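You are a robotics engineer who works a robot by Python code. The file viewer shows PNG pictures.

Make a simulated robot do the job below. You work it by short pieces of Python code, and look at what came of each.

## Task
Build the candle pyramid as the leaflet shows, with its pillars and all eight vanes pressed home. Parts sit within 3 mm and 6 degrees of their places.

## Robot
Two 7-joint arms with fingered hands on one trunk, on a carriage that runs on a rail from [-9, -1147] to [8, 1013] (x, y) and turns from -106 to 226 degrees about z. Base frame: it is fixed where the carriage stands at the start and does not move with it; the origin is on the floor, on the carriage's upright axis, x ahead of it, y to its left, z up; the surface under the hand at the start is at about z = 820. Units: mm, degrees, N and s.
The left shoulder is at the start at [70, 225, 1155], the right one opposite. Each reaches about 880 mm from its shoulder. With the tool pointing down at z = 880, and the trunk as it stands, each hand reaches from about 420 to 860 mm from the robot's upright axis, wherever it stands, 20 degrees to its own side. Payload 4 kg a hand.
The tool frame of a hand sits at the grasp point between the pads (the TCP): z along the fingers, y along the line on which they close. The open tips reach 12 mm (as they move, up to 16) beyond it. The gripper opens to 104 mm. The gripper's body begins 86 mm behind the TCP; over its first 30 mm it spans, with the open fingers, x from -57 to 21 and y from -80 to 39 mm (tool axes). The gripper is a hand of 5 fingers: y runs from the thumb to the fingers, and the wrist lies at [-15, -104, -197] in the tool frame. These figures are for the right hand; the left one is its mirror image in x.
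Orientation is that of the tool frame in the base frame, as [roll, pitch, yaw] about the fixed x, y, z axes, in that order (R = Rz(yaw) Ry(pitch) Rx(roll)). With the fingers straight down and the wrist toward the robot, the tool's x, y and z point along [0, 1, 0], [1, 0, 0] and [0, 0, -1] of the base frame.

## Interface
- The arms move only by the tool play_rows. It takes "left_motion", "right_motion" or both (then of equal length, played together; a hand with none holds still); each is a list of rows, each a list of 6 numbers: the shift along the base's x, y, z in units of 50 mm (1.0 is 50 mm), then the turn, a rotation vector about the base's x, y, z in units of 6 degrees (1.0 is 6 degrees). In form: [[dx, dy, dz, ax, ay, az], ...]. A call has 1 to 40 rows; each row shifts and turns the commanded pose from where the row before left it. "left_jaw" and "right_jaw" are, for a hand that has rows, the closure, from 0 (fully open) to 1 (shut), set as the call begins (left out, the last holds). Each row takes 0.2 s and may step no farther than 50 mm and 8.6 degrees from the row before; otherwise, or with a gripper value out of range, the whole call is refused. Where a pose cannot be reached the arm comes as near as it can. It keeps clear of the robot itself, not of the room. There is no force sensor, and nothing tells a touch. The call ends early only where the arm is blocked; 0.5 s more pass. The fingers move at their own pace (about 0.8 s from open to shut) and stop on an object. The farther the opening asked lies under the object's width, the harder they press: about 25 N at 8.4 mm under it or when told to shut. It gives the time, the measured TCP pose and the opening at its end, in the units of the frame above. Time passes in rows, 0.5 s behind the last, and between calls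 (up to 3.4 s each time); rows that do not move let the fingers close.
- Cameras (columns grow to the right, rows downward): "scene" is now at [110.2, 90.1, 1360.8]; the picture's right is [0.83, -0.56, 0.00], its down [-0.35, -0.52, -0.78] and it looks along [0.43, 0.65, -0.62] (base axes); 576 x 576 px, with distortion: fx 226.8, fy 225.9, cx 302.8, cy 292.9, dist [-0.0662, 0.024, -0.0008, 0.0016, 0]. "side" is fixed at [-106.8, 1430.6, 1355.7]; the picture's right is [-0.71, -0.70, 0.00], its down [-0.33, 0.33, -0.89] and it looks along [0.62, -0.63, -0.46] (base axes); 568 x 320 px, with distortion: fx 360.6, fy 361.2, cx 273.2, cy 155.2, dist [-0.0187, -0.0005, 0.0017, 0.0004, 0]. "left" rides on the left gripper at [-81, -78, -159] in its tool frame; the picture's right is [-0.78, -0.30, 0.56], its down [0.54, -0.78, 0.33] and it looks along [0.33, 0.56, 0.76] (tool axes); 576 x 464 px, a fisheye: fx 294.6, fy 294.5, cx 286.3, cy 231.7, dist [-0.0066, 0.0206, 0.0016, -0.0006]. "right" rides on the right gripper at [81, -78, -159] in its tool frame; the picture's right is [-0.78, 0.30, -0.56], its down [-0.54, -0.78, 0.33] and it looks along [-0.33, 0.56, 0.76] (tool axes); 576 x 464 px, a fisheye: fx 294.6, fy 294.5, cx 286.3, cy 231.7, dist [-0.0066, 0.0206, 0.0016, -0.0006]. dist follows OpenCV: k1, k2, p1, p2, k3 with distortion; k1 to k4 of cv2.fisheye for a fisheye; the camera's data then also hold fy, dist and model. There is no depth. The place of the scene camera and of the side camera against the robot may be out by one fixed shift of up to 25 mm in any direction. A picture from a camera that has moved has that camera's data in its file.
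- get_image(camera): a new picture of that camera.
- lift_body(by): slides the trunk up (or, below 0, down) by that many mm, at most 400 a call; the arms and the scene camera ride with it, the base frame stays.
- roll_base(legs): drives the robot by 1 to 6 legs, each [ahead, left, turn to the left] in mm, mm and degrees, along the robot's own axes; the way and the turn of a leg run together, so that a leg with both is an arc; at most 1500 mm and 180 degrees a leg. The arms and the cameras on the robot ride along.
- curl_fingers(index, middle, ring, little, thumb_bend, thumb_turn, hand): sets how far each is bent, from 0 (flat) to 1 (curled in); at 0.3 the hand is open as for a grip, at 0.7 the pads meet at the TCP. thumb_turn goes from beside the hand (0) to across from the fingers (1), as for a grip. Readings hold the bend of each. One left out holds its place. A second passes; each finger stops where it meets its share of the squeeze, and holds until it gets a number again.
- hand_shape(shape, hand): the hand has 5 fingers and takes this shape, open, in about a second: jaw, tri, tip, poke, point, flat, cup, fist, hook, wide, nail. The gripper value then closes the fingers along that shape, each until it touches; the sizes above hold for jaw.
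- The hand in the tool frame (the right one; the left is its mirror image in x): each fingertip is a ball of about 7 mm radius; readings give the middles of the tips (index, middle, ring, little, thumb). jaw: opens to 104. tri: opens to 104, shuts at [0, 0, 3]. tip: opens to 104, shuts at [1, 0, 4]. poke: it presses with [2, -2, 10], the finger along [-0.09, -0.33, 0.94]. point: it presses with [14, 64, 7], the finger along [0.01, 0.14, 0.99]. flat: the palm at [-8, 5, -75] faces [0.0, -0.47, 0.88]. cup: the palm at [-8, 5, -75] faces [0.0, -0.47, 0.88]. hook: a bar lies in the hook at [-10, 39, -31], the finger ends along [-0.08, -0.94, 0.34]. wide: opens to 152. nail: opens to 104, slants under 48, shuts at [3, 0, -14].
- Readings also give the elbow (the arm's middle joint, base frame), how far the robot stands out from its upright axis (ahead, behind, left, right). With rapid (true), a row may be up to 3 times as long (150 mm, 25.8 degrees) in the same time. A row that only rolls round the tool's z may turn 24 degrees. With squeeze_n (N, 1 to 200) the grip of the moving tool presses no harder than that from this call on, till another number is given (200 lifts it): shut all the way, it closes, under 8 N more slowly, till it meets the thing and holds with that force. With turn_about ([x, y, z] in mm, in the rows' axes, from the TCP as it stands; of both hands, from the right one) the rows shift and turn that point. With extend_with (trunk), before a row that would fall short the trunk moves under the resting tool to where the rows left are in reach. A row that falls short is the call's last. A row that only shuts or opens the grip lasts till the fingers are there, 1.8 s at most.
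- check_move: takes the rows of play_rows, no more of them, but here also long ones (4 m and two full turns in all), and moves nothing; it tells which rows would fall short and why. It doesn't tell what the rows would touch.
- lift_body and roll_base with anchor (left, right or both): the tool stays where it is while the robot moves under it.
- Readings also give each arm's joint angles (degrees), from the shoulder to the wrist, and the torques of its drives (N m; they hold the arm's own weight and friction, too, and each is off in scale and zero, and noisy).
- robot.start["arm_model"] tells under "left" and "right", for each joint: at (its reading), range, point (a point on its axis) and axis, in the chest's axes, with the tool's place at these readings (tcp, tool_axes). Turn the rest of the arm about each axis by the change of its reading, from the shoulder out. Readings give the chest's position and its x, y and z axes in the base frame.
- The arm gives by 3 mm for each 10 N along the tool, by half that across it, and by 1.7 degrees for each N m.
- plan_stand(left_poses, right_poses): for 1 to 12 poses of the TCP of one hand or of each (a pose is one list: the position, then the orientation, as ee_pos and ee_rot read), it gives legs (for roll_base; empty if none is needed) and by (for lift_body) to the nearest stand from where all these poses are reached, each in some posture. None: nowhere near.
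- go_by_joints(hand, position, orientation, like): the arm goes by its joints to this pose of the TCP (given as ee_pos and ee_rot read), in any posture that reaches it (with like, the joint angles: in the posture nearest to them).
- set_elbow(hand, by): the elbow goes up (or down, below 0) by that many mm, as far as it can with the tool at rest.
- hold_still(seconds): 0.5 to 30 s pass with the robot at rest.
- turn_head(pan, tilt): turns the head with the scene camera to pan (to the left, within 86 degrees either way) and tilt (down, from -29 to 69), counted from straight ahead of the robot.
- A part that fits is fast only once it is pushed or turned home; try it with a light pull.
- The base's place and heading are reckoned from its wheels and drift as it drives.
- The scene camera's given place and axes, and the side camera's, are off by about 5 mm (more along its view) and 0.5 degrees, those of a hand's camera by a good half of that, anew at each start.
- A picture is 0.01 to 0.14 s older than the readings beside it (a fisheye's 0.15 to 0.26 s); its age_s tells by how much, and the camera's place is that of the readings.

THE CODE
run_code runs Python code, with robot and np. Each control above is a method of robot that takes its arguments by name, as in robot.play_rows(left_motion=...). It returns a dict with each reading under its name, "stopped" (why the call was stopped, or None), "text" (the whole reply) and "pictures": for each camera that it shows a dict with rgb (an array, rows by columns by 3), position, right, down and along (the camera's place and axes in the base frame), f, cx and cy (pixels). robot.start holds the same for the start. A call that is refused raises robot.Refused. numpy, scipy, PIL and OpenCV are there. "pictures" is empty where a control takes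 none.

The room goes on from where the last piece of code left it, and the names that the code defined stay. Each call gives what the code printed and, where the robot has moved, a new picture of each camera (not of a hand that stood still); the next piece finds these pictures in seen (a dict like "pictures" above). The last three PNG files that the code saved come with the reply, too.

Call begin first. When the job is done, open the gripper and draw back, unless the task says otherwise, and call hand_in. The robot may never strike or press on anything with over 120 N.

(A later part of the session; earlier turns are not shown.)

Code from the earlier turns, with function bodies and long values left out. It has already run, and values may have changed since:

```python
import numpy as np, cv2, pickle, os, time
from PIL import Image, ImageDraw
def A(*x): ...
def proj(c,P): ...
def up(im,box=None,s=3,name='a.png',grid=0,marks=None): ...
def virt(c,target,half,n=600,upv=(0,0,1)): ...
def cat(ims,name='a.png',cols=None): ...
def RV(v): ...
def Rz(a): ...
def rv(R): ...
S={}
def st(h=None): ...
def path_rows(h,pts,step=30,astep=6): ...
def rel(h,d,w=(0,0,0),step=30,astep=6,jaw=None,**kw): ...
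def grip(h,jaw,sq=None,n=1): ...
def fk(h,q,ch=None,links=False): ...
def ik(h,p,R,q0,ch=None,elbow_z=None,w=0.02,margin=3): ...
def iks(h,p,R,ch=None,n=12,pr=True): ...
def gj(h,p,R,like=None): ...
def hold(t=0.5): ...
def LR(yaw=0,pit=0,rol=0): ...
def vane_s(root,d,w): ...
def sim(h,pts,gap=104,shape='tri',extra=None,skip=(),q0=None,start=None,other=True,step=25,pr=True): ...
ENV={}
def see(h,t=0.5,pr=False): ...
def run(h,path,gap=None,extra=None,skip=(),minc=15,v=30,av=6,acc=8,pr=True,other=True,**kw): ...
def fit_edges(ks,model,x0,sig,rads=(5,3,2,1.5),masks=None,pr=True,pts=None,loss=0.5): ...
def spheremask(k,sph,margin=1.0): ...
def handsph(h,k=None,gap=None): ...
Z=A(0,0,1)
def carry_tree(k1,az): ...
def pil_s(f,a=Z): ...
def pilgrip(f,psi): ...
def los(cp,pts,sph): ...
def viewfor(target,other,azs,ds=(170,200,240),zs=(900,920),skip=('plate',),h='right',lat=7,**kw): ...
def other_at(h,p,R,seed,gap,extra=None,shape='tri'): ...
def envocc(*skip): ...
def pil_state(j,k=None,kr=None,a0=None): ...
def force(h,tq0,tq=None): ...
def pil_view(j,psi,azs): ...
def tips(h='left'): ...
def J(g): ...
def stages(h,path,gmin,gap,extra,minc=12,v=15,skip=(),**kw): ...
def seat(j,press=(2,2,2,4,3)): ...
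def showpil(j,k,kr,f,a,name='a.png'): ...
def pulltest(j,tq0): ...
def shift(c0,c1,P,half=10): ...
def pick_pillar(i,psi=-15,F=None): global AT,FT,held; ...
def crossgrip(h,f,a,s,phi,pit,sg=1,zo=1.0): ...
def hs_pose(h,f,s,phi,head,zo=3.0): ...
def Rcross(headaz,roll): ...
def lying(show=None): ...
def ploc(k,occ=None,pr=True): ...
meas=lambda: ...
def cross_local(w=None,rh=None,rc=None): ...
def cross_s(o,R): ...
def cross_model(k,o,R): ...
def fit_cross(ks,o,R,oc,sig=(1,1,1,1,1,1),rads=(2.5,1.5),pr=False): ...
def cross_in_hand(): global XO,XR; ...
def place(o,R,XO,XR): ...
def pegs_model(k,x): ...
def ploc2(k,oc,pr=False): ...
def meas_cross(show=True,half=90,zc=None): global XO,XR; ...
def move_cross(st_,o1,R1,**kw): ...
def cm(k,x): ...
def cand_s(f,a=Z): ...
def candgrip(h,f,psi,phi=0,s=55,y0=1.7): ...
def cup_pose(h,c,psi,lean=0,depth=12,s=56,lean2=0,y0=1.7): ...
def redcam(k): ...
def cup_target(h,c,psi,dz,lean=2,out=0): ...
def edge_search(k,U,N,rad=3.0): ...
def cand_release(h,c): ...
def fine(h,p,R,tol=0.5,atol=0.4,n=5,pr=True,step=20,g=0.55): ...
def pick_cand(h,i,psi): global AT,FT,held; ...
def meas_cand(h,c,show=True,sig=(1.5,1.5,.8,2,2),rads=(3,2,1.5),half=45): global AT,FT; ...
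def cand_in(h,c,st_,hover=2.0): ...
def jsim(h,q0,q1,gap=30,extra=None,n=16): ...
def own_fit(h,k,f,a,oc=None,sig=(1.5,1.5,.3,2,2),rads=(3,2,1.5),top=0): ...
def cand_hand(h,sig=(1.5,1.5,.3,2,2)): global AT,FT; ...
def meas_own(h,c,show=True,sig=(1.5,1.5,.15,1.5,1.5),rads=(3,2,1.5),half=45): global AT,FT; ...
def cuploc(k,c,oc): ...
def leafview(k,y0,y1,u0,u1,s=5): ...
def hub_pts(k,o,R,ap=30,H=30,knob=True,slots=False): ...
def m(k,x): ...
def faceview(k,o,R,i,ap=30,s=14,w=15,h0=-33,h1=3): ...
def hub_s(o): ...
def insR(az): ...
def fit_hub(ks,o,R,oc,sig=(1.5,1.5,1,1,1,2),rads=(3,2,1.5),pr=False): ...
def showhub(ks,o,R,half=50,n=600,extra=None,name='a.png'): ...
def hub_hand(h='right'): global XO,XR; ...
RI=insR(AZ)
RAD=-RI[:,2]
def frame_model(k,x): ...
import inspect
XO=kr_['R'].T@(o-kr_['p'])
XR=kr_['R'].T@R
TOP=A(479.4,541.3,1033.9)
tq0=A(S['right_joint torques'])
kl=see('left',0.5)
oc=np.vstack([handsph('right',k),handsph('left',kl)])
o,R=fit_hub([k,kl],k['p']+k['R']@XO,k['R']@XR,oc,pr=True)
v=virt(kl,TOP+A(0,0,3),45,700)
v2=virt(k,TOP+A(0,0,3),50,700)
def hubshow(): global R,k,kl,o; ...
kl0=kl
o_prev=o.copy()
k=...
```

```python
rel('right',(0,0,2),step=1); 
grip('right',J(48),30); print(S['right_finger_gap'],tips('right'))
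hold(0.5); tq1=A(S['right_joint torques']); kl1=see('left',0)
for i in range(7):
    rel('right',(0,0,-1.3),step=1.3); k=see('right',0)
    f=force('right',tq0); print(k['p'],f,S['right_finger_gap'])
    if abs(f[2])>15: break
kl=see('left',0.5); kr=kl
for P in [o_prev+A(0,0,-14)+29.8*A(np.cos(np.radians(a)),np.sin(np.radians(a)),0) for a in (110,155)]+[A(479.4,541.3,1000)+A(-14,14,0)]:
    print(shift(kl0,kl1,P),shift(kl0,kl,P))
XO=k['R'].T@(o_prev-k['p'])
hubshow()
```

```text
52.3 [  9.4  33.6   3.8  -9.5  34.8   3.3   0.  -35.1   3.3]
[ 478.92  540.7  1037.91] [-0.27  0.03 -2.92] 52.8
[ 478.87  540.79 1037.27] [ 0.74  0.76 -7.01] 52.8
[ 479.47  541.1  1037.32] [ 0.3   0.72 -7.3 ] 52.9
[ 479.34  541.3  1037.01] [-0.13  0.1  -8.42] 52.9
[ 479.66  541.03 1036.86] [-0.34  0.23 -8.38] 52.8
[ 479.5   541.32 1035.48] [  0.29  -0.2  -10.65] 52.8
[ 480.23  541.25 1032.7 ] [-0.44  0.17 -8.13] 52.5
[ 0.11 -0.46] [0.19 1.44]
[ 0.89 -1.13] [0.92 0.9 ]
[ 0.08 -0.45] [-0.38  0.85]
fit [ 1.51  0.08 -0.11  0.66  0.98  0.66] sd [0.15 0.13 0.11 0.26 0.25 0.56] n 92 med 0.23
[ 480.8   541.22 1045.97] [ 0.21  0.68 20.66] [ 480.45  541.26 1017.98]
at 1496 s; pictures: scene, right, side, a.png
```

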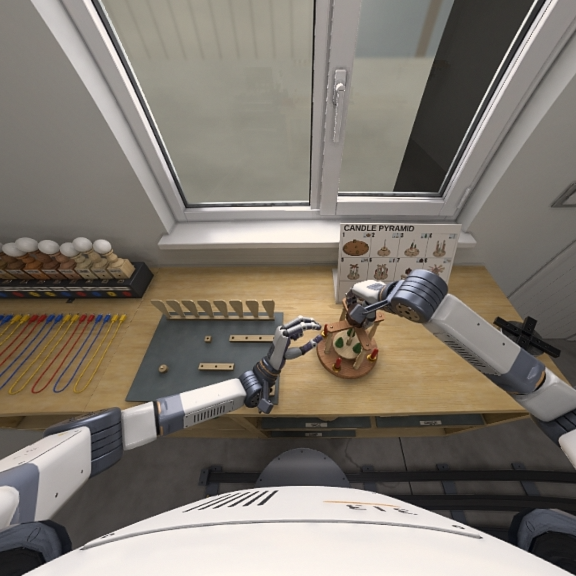

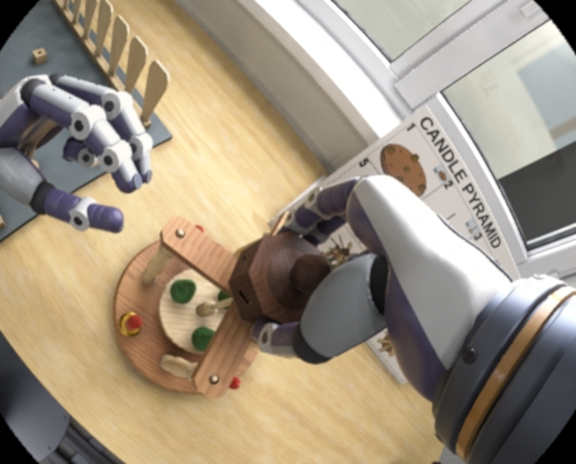

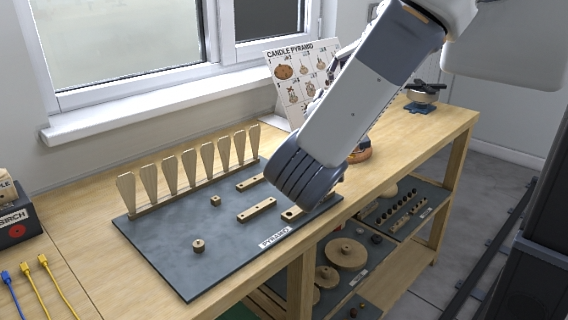

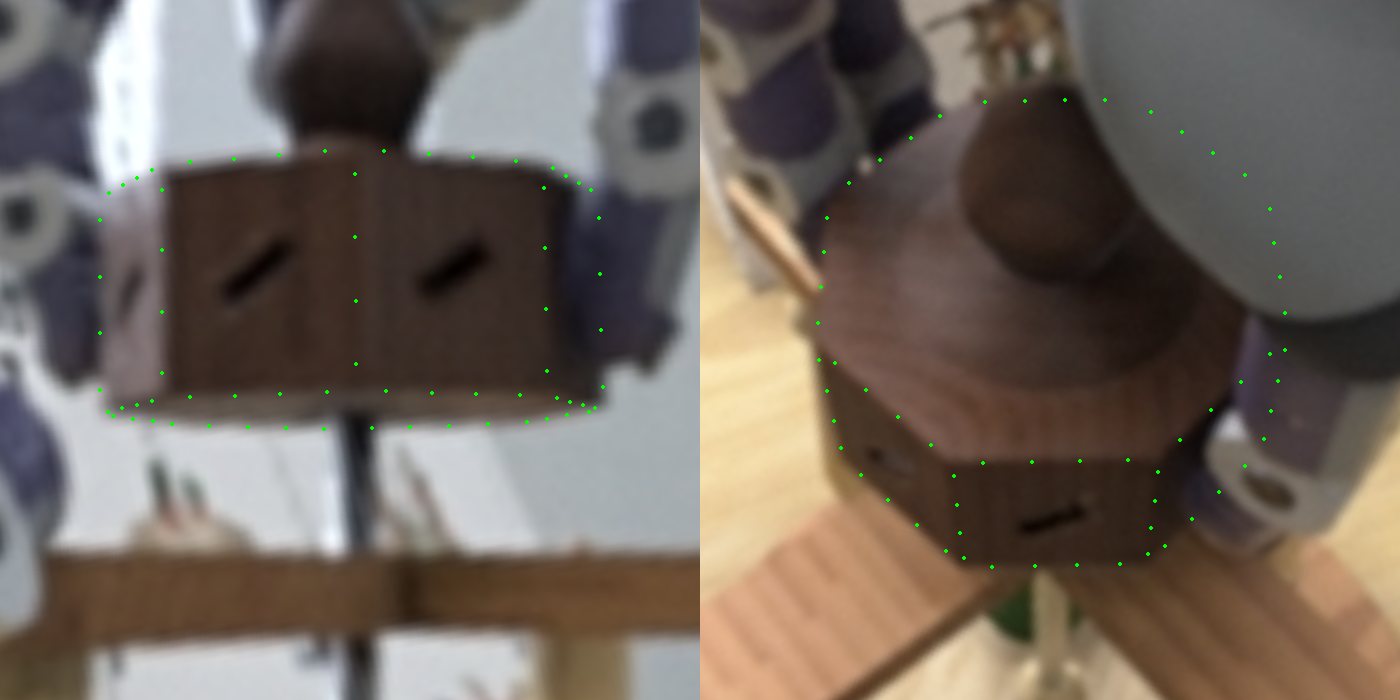

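```python
rel('right',(-0.8,0,2),step=1)
grip('right',J(72),30); print(S['right_finger_gap'])
rel('right',(0,0,45),step=8)
k=see('right'); kl=see('left',0)
oc=np.vstack([handsph('right',k),handsph('left',kl)])
o,R=fit_hub([k,kl],A(479.6,541.2,1046),Rz(20.6),oc,pr=True); print(o,rv(R))
HO,HR=o,R; ENV['hub']=hub_s(HO)
showhub([k,kl],o,R,50,600)
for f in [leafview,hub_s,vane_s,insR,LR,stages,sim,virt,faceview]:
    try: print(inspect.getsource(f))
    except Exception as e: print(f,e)
```

```text
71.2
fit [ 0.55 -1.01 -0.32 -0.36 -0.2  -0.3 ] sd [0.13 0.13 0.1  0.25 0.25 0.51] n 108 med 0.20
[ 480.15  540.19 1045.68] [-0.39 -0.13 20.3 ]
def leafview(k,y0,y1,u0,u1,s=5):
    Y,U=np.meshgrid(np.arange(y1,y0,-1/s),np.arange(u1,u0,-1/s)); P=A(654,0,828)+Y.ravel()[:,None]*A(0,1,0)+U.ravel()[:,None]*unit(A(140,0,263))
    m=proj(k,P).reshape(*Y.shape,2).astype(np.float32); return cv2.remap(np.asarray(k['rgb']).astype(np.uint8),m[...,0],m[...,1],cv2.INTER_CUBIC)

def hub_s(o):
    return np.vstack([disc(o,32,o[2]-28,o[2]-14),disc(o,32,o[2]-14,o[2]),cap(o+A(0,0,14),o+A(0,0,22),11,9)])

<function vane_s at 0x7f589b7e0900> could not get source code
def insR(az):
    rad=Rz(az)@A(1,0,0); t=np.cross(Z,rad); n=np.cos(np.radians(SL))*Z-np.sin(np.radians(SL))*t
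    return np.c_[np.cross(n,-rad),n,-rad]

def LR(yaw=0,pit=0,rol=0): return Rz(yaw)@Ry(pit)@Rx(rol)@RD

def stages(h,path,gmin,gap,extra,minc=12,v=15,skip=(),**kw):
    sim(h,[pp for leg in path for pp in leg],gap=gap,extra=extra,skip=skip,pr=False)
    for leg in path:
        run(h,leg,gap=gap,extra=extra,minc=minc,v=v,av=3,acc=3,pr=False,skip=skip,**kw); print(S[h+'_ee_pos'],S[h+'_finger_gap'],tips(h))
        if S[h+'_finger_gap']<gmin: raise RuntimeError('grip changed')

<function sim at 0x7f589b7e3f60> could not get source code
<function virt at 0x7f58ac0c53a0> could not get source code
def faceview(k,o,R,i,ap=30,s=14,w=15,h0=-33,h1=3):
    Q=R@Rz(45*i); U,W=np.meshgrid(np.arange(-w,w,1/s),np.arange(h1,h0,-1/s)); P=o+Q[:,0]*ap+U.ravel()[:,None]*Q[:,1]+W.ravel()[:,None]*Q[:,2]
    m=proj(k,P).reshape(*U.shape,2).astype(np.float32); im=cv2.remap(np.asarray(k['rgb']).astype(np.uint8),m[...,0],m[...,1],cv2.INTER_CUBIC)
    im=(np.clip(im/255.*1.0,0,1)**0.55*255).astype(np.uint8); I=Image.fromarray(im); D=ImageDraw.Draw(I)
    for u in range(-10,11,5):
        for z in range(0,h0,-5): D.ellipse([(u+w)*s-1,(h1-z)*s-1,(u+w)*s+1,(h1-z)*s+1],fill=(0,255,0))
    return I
at 1500 s; pictures: scene, right, side, a.png
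```

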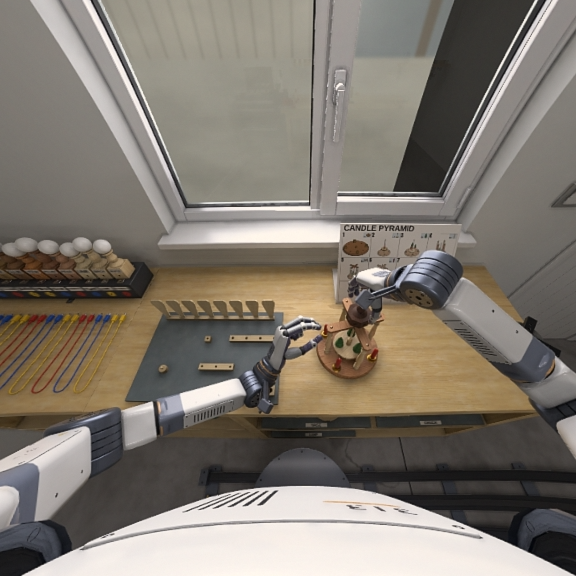

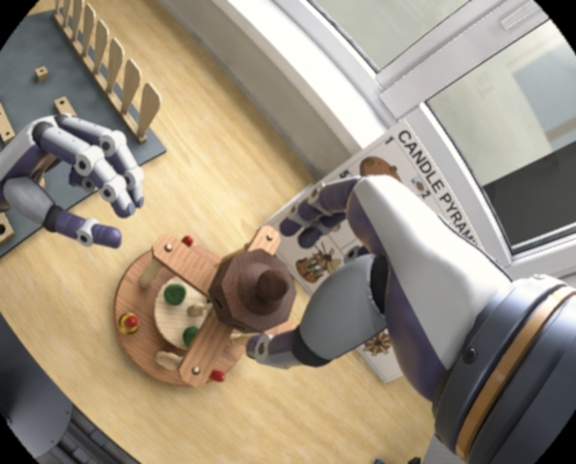

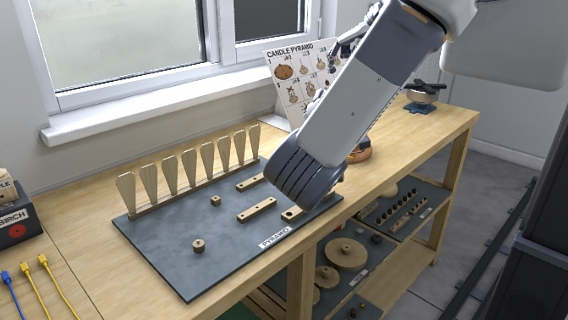

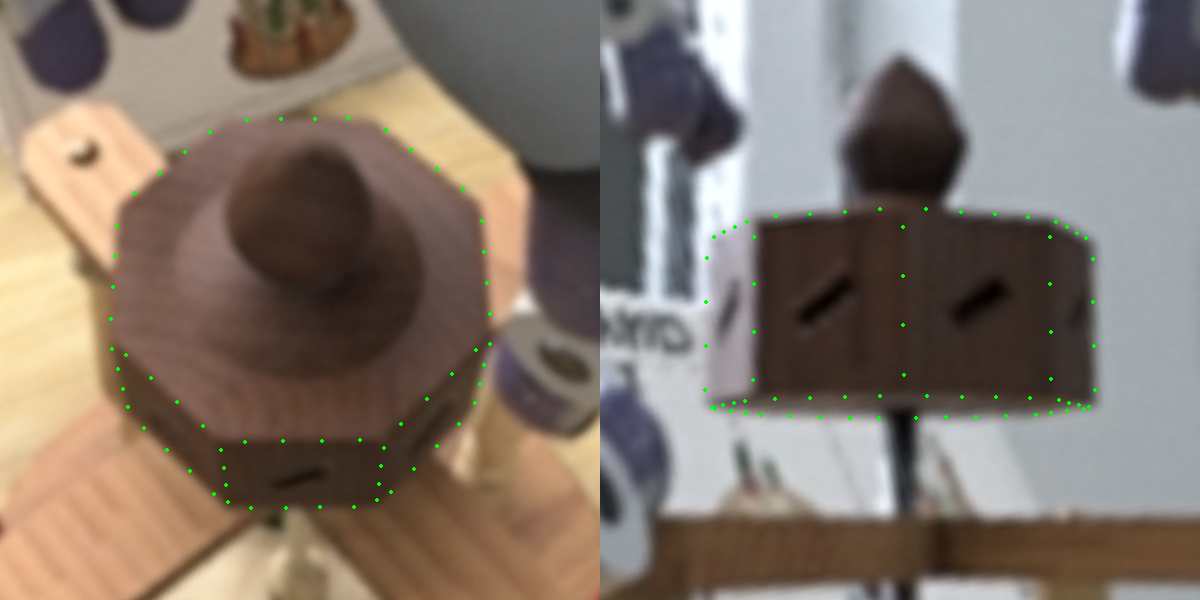

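```python
am=robot.start['arm_model']
print(type(am['left']), am['left'].keys() if isinstance(am['left'],dict) else len(am['left']))
for kk,vv in am['left'].items(): print(kk,vv)
print(S['left_joint angles'],S['right_joint angles'])
for y in (808,990,1174):
    print('y',y)
    for psi in (0,):
        iks('left',A(600,y,935),LR(psi),n=24)
print('ins')
iks('left',A(479.4,541.3,1032)+RAD*125,RI,n=24)
```

```text
<class 'dict'> dict_keys(['at', 'range', 'point', 'axis', 'slides', 'tcp', 'tool_axes'])
at [140.33, 33.56, 82.38, 84.98, 78.99, 91.1, 60.59]
range [[-66.0, 170.0], [-23.0, 147.0], [-147.0, 147.0], [2.0, 144.0], [-164.0, 164.0], [-115.0, 115.0], [-172.0, 172.0]]
point [[70.0, 155.0, 0.0], [70.0, 225.0, 0.0], [124.2, 281.4, 65.4], [241.8, 429.5, 211.3], [211.9, 528.2, 196.1], [124.1, 717.8, 135.2], [157.2, 717.8, 91.3]]
axis [[0.0, -1.0, 0.0], [-0.7697, 0.0, 0.6384], [-0.532, -0.5528, -0.6414], [-0.7161, -0.1105, 0.6892], [0.4036, -0.8711, 0.2797], [-0.6957, -0.4907, -0.5245], [-0.6019, -0.0003, 0.7986]]
slides [False, False, False, False, False, False, False]
tcp [228.5, 702.9, -62.0]
tool_axes [[0.0, 1.0, 0.0005], [1.0, 0.0, 0.0001], [0.0001, 0.0005, -1.0]]
[21.4, 28.1, -77.3, 83.8, 46.8, 57.8, 23.9] [29.0, 43.0, -36.6, 128.1, 36.6, -84.8, 34.2]
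y 808
[ 46.  29. -68.  91.  20. -68.  61.] margin 47 elbow [ 297. 1073. 1157.] wrist [ 496.  823. 1132.]
[  68.   31. -100.   91.   30.  -59.   82.] margin 47 elbow [ 350. 1084. 1249.] wrist [ 496.  823. 1132.]
[ 27.  17. -38.  91.   7. -73.  39.] margin 40 elbow [ 239. 1008. 1080.] wrist [ 496.  823. 1132.]
[ 18.  -3. -14.  91.  -7. -73.  15.] margin 20 elbow [ 197.  902. 1048.] wrist [ 496.  823. 1132.]
[  71.   31. -103.   91. -149.   58.  -95.] margin 15 elbow [ 356. 1082. 1260.] wrist [ 496.  823. 1132.]
[  44.   29.  -66.   91. -160.   68. -120.] margin 4 elbow [ 293. 1071. 1151.] wrist [ 496.  823. 1132.]
y 990
[ 56.  54. -82.  92.  36. -46.  58.] margin 52 elbow [ 255. 1184. 1244.] wrist [ 496. 1005. 1132.]
[ 40.  50. -60.  92.  34. -52.  46.] margin 52 elbow [ 230. 1173. 1195.] wrist [ 496. 1005. 1132.]
[ 29.  44. -40.  92.  30. -58.  35.] margin 52 elbow [ 209. 1147. 1148.] wrist [ 496. 1005. 1132.]
[ 21.  34. -23.  92.  25. -64.  23.] margin 51 elbow [ 192. 1104. 1102.] wrist [ 496. 1005. 1132.]
[ 68.  53. -99.  92.  36. -41.  67.] margin 48 elbow [ 274. 1184. 1279.] wrist [ 496. 1005. 1132.]
[ 16.  18.  -5.  92.  16. -69.   6.] margin 41 elbow [ 184. 1029. 1060.] wrist [ 496. 1005. 1132.]
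[  70.   53. -102.   92. -144.   41. -111.] margin 20 elbow [ 278. 1183. 1285.] wrist [ 496. 1005. 1132.]
[  43.   51.  -63.   92. -146.   51. -132.] margin 18 elbow [ 234. 1176. 1203.] wrist [ 496. 1005. 1132.]
[  22.   36.  -28.   92. -154.   62. -154.] margin 10 elbow [ 196. 1117. 1113.] wrist [ 496. 1005. 1132.]
y 1174
[ 38.  61. -55.  74.  63. -36.  13.] margin 70 elbow [ 192. 1213. 1233.] wrist [ 496. 1189. 1132.]
[ 57.  65. -84.  74.  69. -28.  20.] margin 63 elbow [ 211. 1221. 1277.] wrist [ 496. 1189. 1132.]
[ 20.  44. -11.  74.  47. -55.  -4.] margin 60 elbow [ 177. 1155. 1138.] wrist [ 496. 1189. 1132.]
[  70.   64. -103.   74.   72.  -22.   25.] margin 44 elbow [ 226. 1220. 1303.] wrist [ 496. 1189. 1132.]
[  71.   64. -105.   74. -107.   21. -154.] margin 18 elbow [ 228. 1220. 1307.] wrist [ 496. 1189. 1132.]
[  90.   59. -135.   74.   76.  -11.   36.] margin 12 elbow [ 260. 1207. 1349.] wrist [ 496. 1189. 1132.]
[  42.   62.  -60.   74. -116.   35. -165.] margin 7 elbow [ 196. 1216. 1242.] wrist [ 496. 1189. 1132.]
ins
[ 21.  30. -76.  88.  48.  56.  23.] margin 53 elbow [ 187. 1078. 1084.] wrist [324. 828. 938.]
[ 10.  27. -60.  88.  30.  49.  34.] margin 50 elbow [ 138. 1059. 1059.] wrist [324. 828. 938.]
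[ -1.  18. -40.  88.   2.  45.  53.] margin 41 elbow [  82. 1013. 1036.] wrist [324. 828. 938.]
[  46.   28. -114.   88.   76.   77.   11.] margin 33 elbow [ 291. 1069. 1147.] wrist [324. 828. 938.]
[-11.  -1. -15.  88. -39.  52.  81.] margin 22 elbow [  28.  911. 1027.] wrist [324. 828. 938.]
[  12.   27.  -62.   88. -147.  -50. -148.] margin 17 elbow [ 146. 1063. 1063.] wrist [324. 828. 938.]
[-13. -11.  -4.  88. -54.  59.  90.] margin 12 elbow [  20.  857. 1034.] wrist [324. 828. 938.]
[-13. -12.  -3.  88. 124. -61. -89.] margin 11 elbow [  20.  850. 1036.] wrist [324. 828. 938.]
at 1500 s; pictures: none, as the robot has not moved
```

```python
C0=A(479.4,541.3,1031.8)
PRE=C0+RAD*200+A(0,0,20)
run('left',[(PRE,RI)],minc=10)
q0=A(S['left_joint angles'])
pt=A(560,860,1040)
q1,e,a,L=ik('left',pt,LR(0),[40,35,-60,92,25,-60,52]); print(q1,e,a)
print(jsim('left',q0,q1,gap=21)[:4])
for t in np.linspace(0,1,9):
    P,Rr=fk('left',q0+t*(q1-q0))[:2]; print(np.round(P),np.round(Rr[:,2],2))
```

```text
[ 411.  729. 1052.] q [ 19.  43. -76.  97.  48.  59.  24.] mg 47  elb [ 162. 1140. 1118.] | thumb-cross 48; wrist-tray 51; fing-cross 57
[ 45.03  40.61 -56.53 111.36  28.6  -80.99  56.67] 1.7267562053699653e-05 1.8811032014734473e-06
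[(np.float64(44.58553885740828), 'fing', 'cross'), (np.float64(44.76123688779081), 'fing', 'cross'), (np.float64(52.47208215920804), 'thumb', 'cross'), (np.float64(52.81294531210773), 'fing', 'cross')]
[ 412.  727. 1053.] [ 0.34 -0.94 -0.  ]
[ 432.  699. 1038.] [ 0.24 -0.95 -0.2 ]
[ 452.  683. 1021.] [ 0.16 -0.9  -0.4 ]
[ 473.  683. 1005.] [ 0.1  -0.8  -0.58]
[496. 697. 994.] [ 0.07 -0.67 -0.74]
[518. 725. 990.] [ 0.05 -0.5  -0.86]
[539. 763. 995.] [ 0.04 -0.33 -0.94]
[ 554.  810. 1012.] [ 0.03 -0.16 -0.99]
[ 560.  860. 1040.] [-0. -0. -1.]
at 1502 s; pictures: scene, left, side
```

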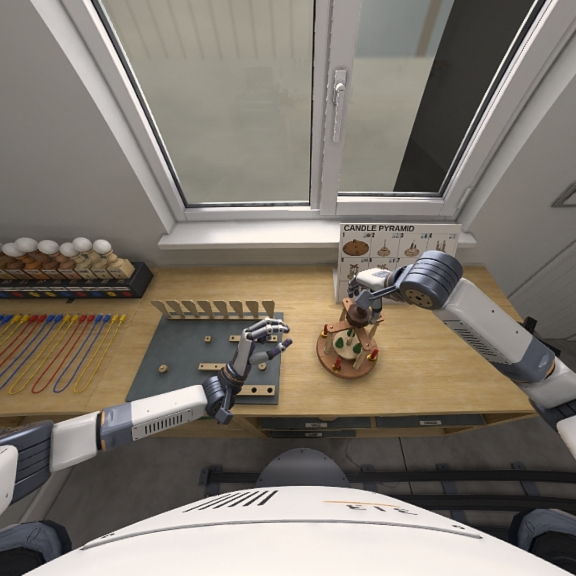

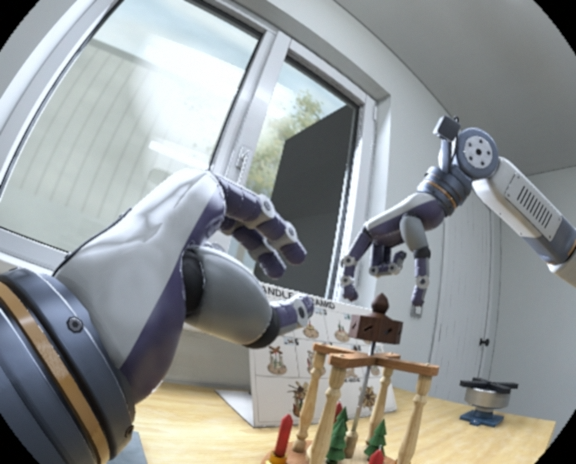

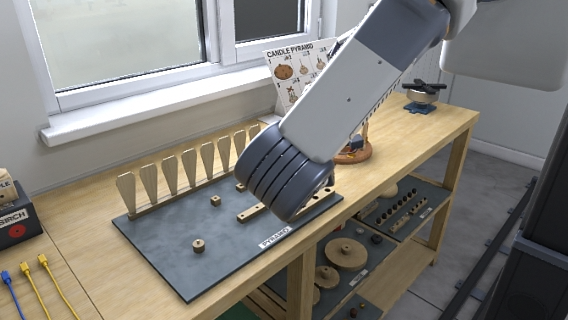

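```python
path=[(A(450,850,1080),RI),(A(540,900,1080),LR(0))]
q,w=sim('left',path,gap=21)
print(robot.check_move(left_motion=path_rows('left',path,200,30))['text'][:600])
p0,R0=path[0]; p1,R1=path[1]
fine_path=[(p0+t*(p1-p0),RV(t*rv(R1@R0.T))@R0) for t in np.linspace(0,1,8)]
q,w=sim('left',fine_path,gap=21)
```

```text
[ 450.  850. 1080.] q [ 24.  57. -75.  96.  48.  65.  40.] mg 46  elb [ 159. 1197. 1183.] | wrist-tray 83; fore-tray 90; wrist-table 92
[ 540.  900. 1080.] q [  97.   65. -134.  111.  145.   15.  -34.] mg 13 err 141.6 elb [ 232. 1223. 1369.] | fing-vane5 129; fing-vane6 130; wrist-tray 133
every row is in reach
left fingertips at the last pose, as now bent (base frame): [[557.0, 892.0, 1076.0], [557.0, 910.0, 1076.0], [534.0, 926.0, 1135.0], [533.0, 938.0, 1141.0], [523.0, 901.0, 1076.0]]
[ 450.  850. 1080.] q [ 24.  57. -75.  96.  48.  65.  40.] mg 46  elb [ 159. 1197. 1183.] | wrist-tray 83; fore-tray 90; wrist-table 92
[ 463.  857. 1080.] q [ 24.  64. -73. 105.  56.  49.  33.] mg 39  elb [ 146. 1220. 1216.] | wrist-tray 129; fore-tray 135; wrist-table 137
[ 476.  864. 1080.] q [ 24.  69. -69. 114.  70.  33.  21.] mg 30  elb [ 136. 1234. 1243.] | fing-vane5 156; fing-vane6 159; fing-vane4 160
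[ 489.  871. 1080.] q [ 24.  72. -62. 121. 107.  18. -15.] mg 23  elb [ 131. 1240. 1256.] | fing-vane6 156; fing-vane5 156; fing-vane4 159
[ 501.  879. 1080.] q [  88.   70. -127.  125.  144.   29.  -37.] mg 19  elb [ 203. 1237. 1349.] | fing-vane6 148; fing-vane5 148; fing-vane7 157
[ 514.  886. 1080.] q [  88.   70. -127.  122.  144.   27.  -38.] mg 20 err 49.3 elb [ 205. 1236. 1349.] | fing-vane5 141; fing-vane6 141; fing-vane4 151
[ 527.  893. 1080.] q [  88.   69. -127.  118.  144.   24.  -39.] mg 20 err 98.2 elb [ 209. 1234. 1349.] | fing-vane5 134; fing-vane6 136; fing-vane4 142
[ 540.  900. 1080.] q [  89.   68. -127.  113.  144.   20.  -39.] mg 20 err 146.6 elb [ 216. 1231. 1350.] | fing-vane5 129; fing-vane6 130; fing-vane4 135
at 1502 s; pictures: scene, side
```

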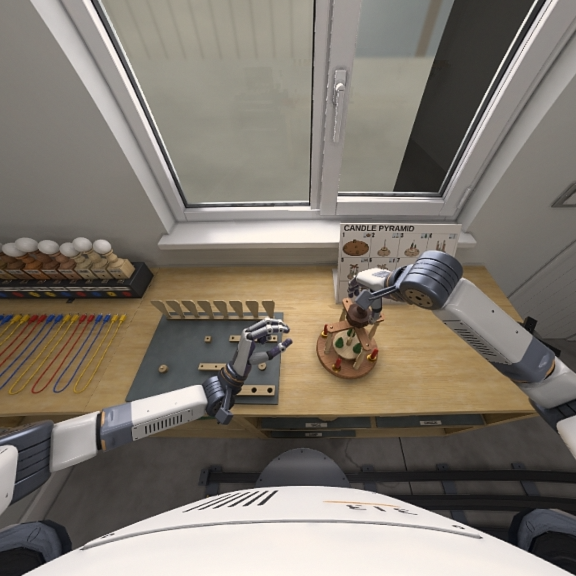

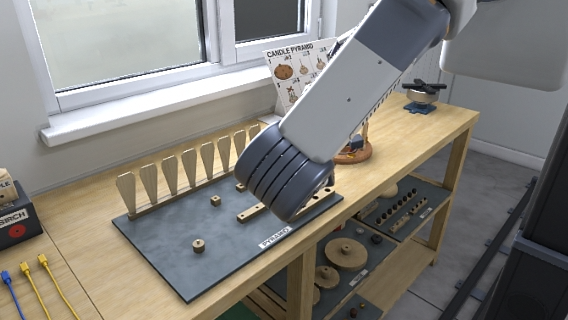

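```python
VEX=np.array([[x,0,z,8] for z in np.arange(-15,111,10) for x in (-13,0,13)],float)
W1=A(440,870,1090); W2=A(520,1010,1090)
qa,w=sim('left',[(W1,RI)],gap=21,extra=VEX)
for seed in ([40,50,-60,92,34,-52,46],[25,55,-50,100,40,-60,30]):
    qb,e,a,L=ik('left',W2,LR(0),seed); print(qb,e,a,L[3])
    print([(round(d),x,y) for d,x,y in jsim('left',qa,qb,gap=5,extra=VEX)[:4]])
    for t in np.linspace(0,1,7):
        P,Rr=fk('left',qa+t*(qb-qa))[:2]; print(np.round(P),np.round(P+Rr[:,2]*105))
```

```text
[ 440.  870. 1090.] q [ 23.  61. -75.  98.  48.  67.  41.] mg 45  elb [ 149. 1210. 1199.] | held-cross 54; held-P3 58; held-hub 79
[ 44.85  69.83 -52.33 119.92  47.49 -66.64  49.94] 2.65473635894002e-05 1.0958081122711675e-05 [ 174.58 1236.21 1279.96]
[(25, 'held', 'vane6'), (25, 'held', 'vane6'), (28, 'held', 'vane7'), (28, 'held', 'vane7')]
[ 440.  870. 1090.] [ 476.  771. 1090.]
[ 482.  852. 1075.] [ 515.  757. 1047.]
[ 513.  852. 1061.] [ 543.  767. 1008.]
[ 533.  871. 1052.] [558. 802. 977.]
[ 542.  906. 1052.] [561. 858. 960.]
[ 538.  954. 1064.] [549. 930. 962.]
[ 520. 1010. 1090.] [ 520. 1010.  985.]
[ 33.02  65.27 -37.27 119.93  45.77 -71.56  44.97] 0.005146554140169526 0.000564928374331135 [ 169.67 1226.25 1245.18]
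[(17, 'held', 'vane6'), (17, 'held', 'vane6'), (21, 'held', 'vane7'), (22, 'held', 'vane5')]
[ 440.  870. 1090.] [ 476.  771. 1090.]
[ 484.  851. 1075.] [ 519.  756. 1047.]
[ 517.  851. 1061.] [ 550.  766. 1007.]
[ 539.  869. 1052.] [567. 802. 977.]
[ 548.  905. 1052.] [569. 859. 960.]
[ 542.  954. 1064.] [554. 931. 963.]
[ 520. 1010. 1090.] [ 520. 1010.  985.]
at 1502 s; pictures: none, as the robot has not moved
```

```python
W1=A(430,850,1120); W2=A(500,990,1120)
qa,w=sim('left',[(W1,RI)],gap=21,extra=VEX)
qb,e,a,L=ik('left',W2,LR(0),[45,70,-52,120,47,-66,50]); print(qb,e,a,L[3])
print([(round(d),x,y) for d,x,y in jsim('left',qa,qb,gap=5,extra=VEX)[:4]])
run('left',[(W1,RI)],minc=10)
QA=A(S['left_joint angles']); QB=qb
t0=S.get('time') 
r=gj('left',W2,LR(0),QB); st('left')
run('left',[(A(560,880,1000),LR(0))],minc=10)
kva=see('left')
up(kva,None,2,'a.png') if False else None
Image.fromarray(np.asarray(kva['rgb']).astype(np.uint8)).resize((1152,928),Image.BICUBIC).save('a.png')
```

```text
[ 430.  850. 1120.] q [ 22.  63. -73. 106.  51.  62.  36.] mg 38  elb [ 144. 1217. 1209.] | held-cross 56; held-P3 60; held-hub 77
[ 47.31  70.2  -50.9  125.99  49.19 -72.82  53.06] 6.609568321697131e-06 2.863590401122888e-06 [ 176.73 1237.14 1286.24]
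[(62, 'held', 'vane6'), (64, 'held', 'vane7'), (64, 'held', 'vane7'), (64, 'held', 'vane6')]
[ 430.  850. 1120.] q [ 22.  63. -73. 106.  51.  62.  36.] mg 38  elb [ 144. 1217. 1209.] | wrist-tray 90; fore-tray 97; wrist-table 99
left [498.9, 990.3, 1120.6] [179.9, 0.0, 89.9] gap 20.7 q [45.9, 69.9, -49.3, 126.2, 48.9, -73.2, 52.9] elb [175.4, 1239.3, 1284.9]
[ 560.  880. 1000.] q [ 43.  44. -60. 109.  27. -73.  58.] mg 19  elb [ 256. 1146. 1184.] | fing-vane6 47; fing-vane5 48; fing-vane7 62
at 1510 s; pictures: scene, left, side, a.png
```

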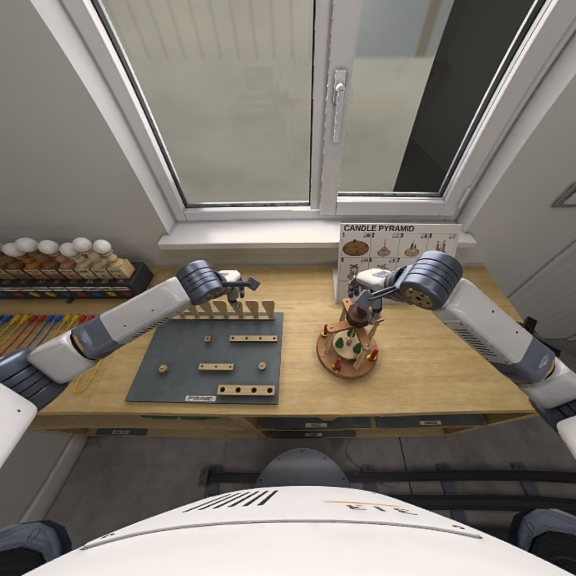

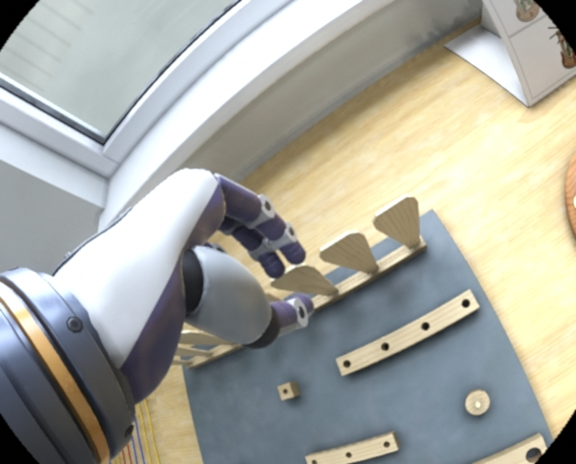

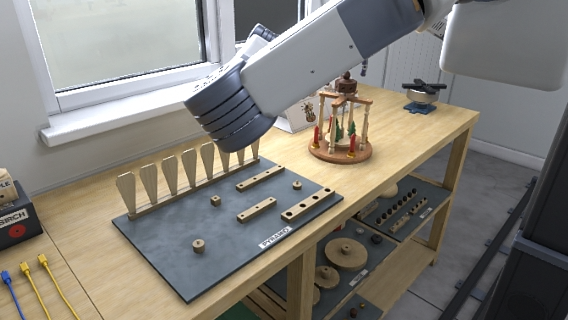

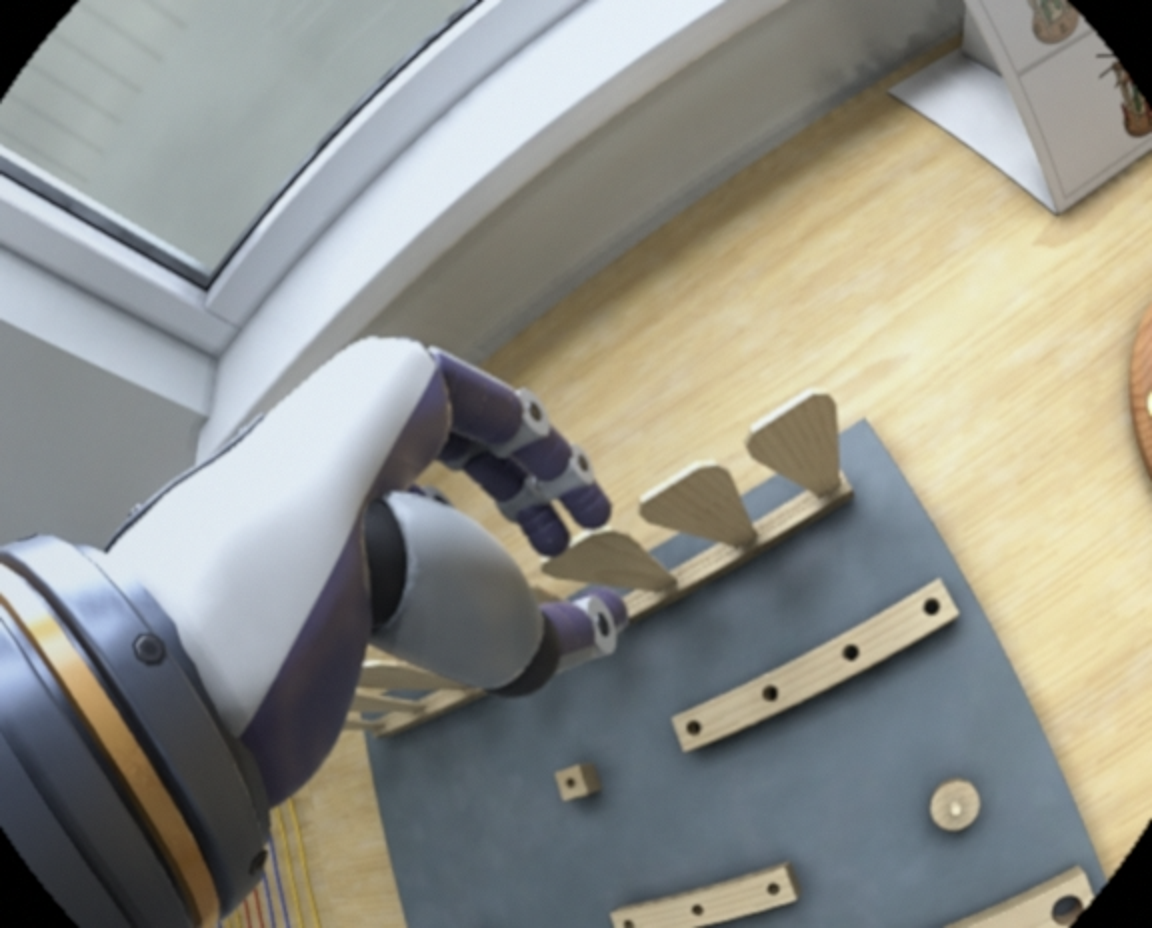

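```python
run('left',[(A(545,880,965),LR(0)),(A(545,880,890),LR(0,-20))],minc=10)
kvb=see('left')
run('left',[(A(545,900,975),LR(0,0)),(A(610,900,985),LR(0,0))],minc=10)
kvc=see('left')
def planeview(k,o,eu,ew,u0,u1,w0,w1,s=6,grid=10):
    U,W=np.meshgrid(np.arange(u0,u1,1/s),np.arange(w1,w0,-1/s)); P=o+U.ravel()[:,None]*eu+W.ravel()[:,None]*ew
    m=proj(k,P).reshape(*U.shape,2).astype(np.float32); I=Image.fromarray(cv2.remap(np.asarray(k['rgb']).astype(np.uint8),m[...,0],m[...,1],cv2.INTER_CUBIC)); D=ImageDraw.Draw(I)
    if grid:
        for u in np.arange(np.ceil(u0/grid)*grid,u1,grid):
            for w in np.arange(np.ceil(w0/grid)*grid,w1,grid):
                x,y=(u-u0)*s,(w1-w)*s; D.ellipse([x-1,y-1,x+1,y+1],fill=(255,0,0) if (u%50==0 or w%50==0) else (0,255,0))
    return I
cat([planeview(kk,A(597,800,800),A(0,-1,0),Z,-50,30,20,165,6) for kk in (kva,kvb,kvc)],'a.png')
```

```text
[545. 880. 965.] q [ 38.  44. -61. 108.  23. -70.  60.] mg 36  elb [ 241. 1146. 1170.] | fing-vane6 30; fing-vane5 31; fing-vane7 50
[545. 880. 890.] q [ 22.  42. -62. 102. -18. -53.  80.] mg 36  elb [ 183. 1135. 1122.] | fing-vane6 21; fing-vane5 22; fing-vane4 35
[545. 900. 975.] q [ 40.  48. -62. 109.  26. -69.  60.] mg 35  elb [ 237. 1162. 1186.] | fing-vane6 21; fing-vane5 21; fing-vane4 32
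[610. 900. 985.] q [ 47.  42. -61.  97.  30. -66.  53.] mg 39  elb [ 273. 1136. 1189.] | fing-vane5 25; fing-vane6 27; thumb-vane5 29
at 1516 s; pictures: scene, left, side, a.png
```

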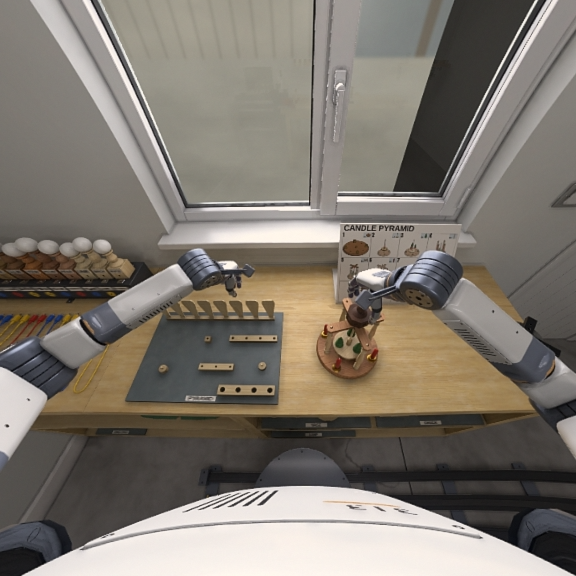

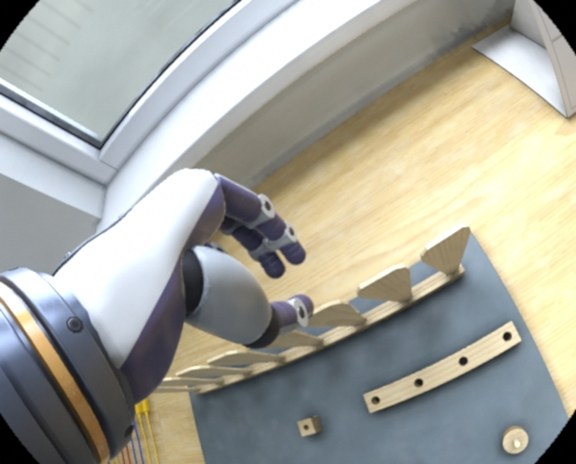

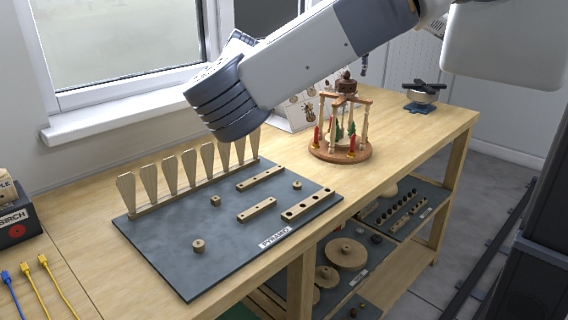

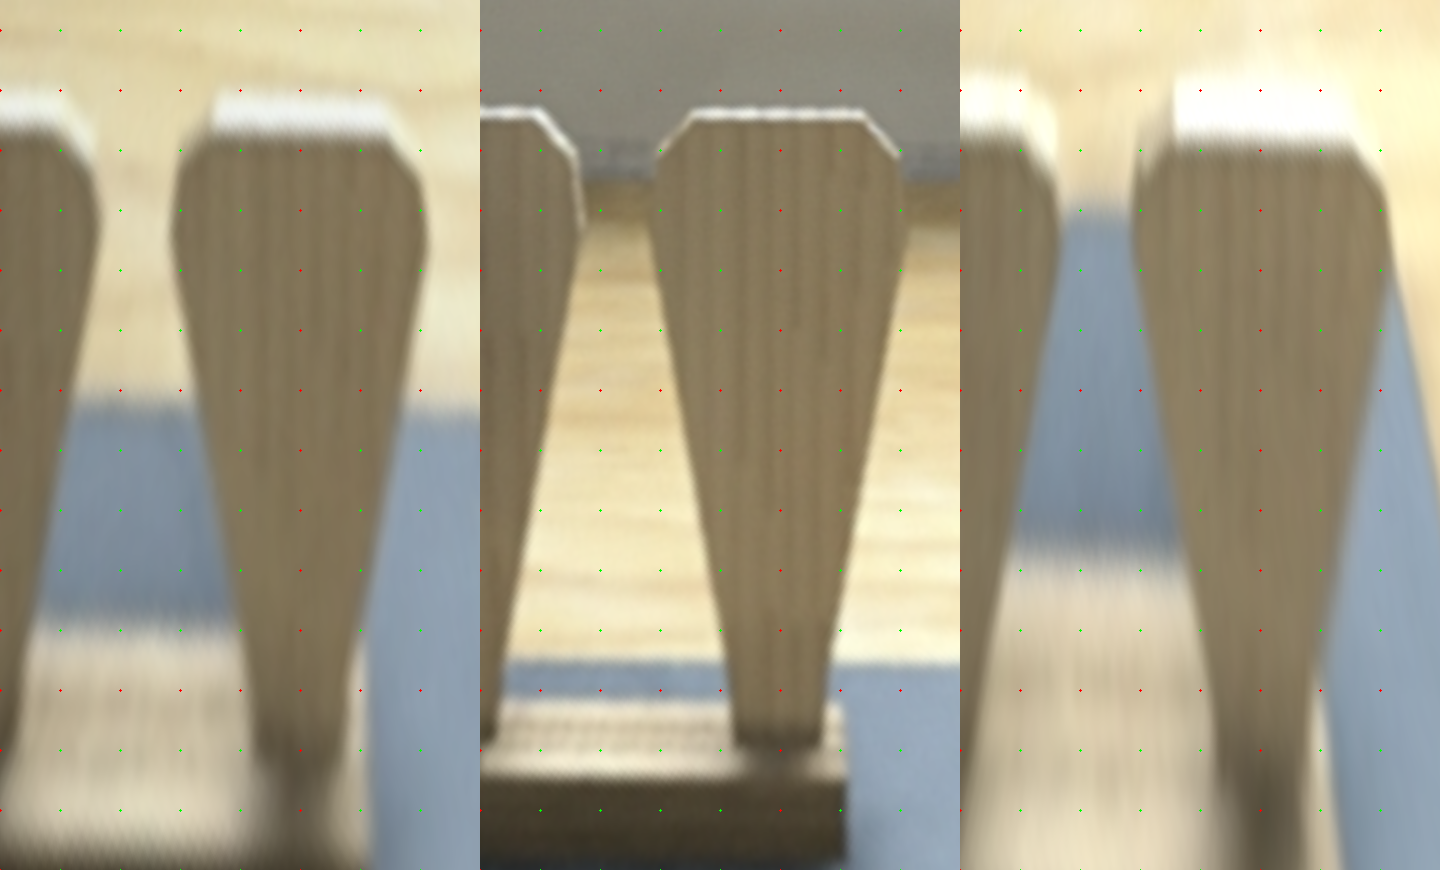

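```python
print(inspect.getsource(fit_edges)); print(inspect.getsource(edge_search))
kvs=[kva,kvb,kvc]
run('left',[(A(600,1060,990),LR(0,0))],minc=10); kvs.append(see('left'))
run('left',[(A(600,1230,990),LR(0,0))],minc=10); kvs.append(see('left'))
run('left',[(A(530,1230,960),LR(0,-15))],minc=10); kvs.append(see('left'))
run('left',[(A(530,1070,960),LR(0,-15))],minc=10); kvs.append(see('left'))
cat([planeview(kk,A(599,1000,800),A(0,-1,0),Z,-230,240,20,165,3.8) for kk in kvs[3:]],'a.png',1)
```

```text
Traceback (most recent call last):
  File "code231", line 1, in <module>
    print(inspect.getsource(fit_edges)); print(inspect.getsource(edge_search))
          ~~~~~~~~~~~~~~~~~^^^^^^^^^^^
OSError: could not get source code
at 1516 s; pictures: none, as the robot has not moved
```

```python
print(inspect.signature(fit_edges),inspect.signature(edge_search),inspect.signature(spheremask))
kvs=[kva,kvb,kvc]
run('left',[(A(600,1060,990),LR(0,0))],minc=10); kvs.append(see('left'))
run('left',[(A(600,1230,990),LR(0,0))],minc=10); kvs.append(see('left'))
run('left',[(A(530,1230,980),LR(0,-15))],minc=10); kvs.append(see('left'))
run('left',[(A(530,1070,980),LR(0,-15))],minc=10); kvs.append(see('left'))
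cat([planeview(kk,A(599,1000,800),A(0,-1,0),Z,-230,240,20,165,3) for kk in kvs[3:]],'a.png',1)
```

```text
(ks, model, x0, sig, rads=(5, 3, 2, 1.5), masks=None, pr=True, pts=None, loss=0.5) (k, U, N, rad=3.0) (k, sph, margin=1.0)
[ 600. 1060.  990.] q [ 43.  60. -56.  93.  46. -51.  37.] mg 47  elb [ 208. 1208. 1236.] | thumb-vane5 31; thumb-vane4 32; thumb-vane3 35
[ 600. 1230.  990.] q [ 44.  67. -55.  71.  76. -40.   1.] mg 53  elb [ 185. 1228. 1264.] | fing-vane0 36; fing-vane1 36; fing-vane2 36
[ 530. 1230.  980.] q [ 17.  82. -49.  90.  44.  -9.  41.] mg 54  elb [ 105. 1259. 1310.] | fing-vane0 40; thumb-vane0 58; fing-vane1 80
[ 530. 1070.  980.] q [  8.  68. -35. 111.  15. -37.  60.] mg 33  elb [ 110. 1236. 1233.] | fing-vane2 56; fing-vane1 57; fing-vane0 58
at 1526 s; pictures: scene, left, side, a.png
```

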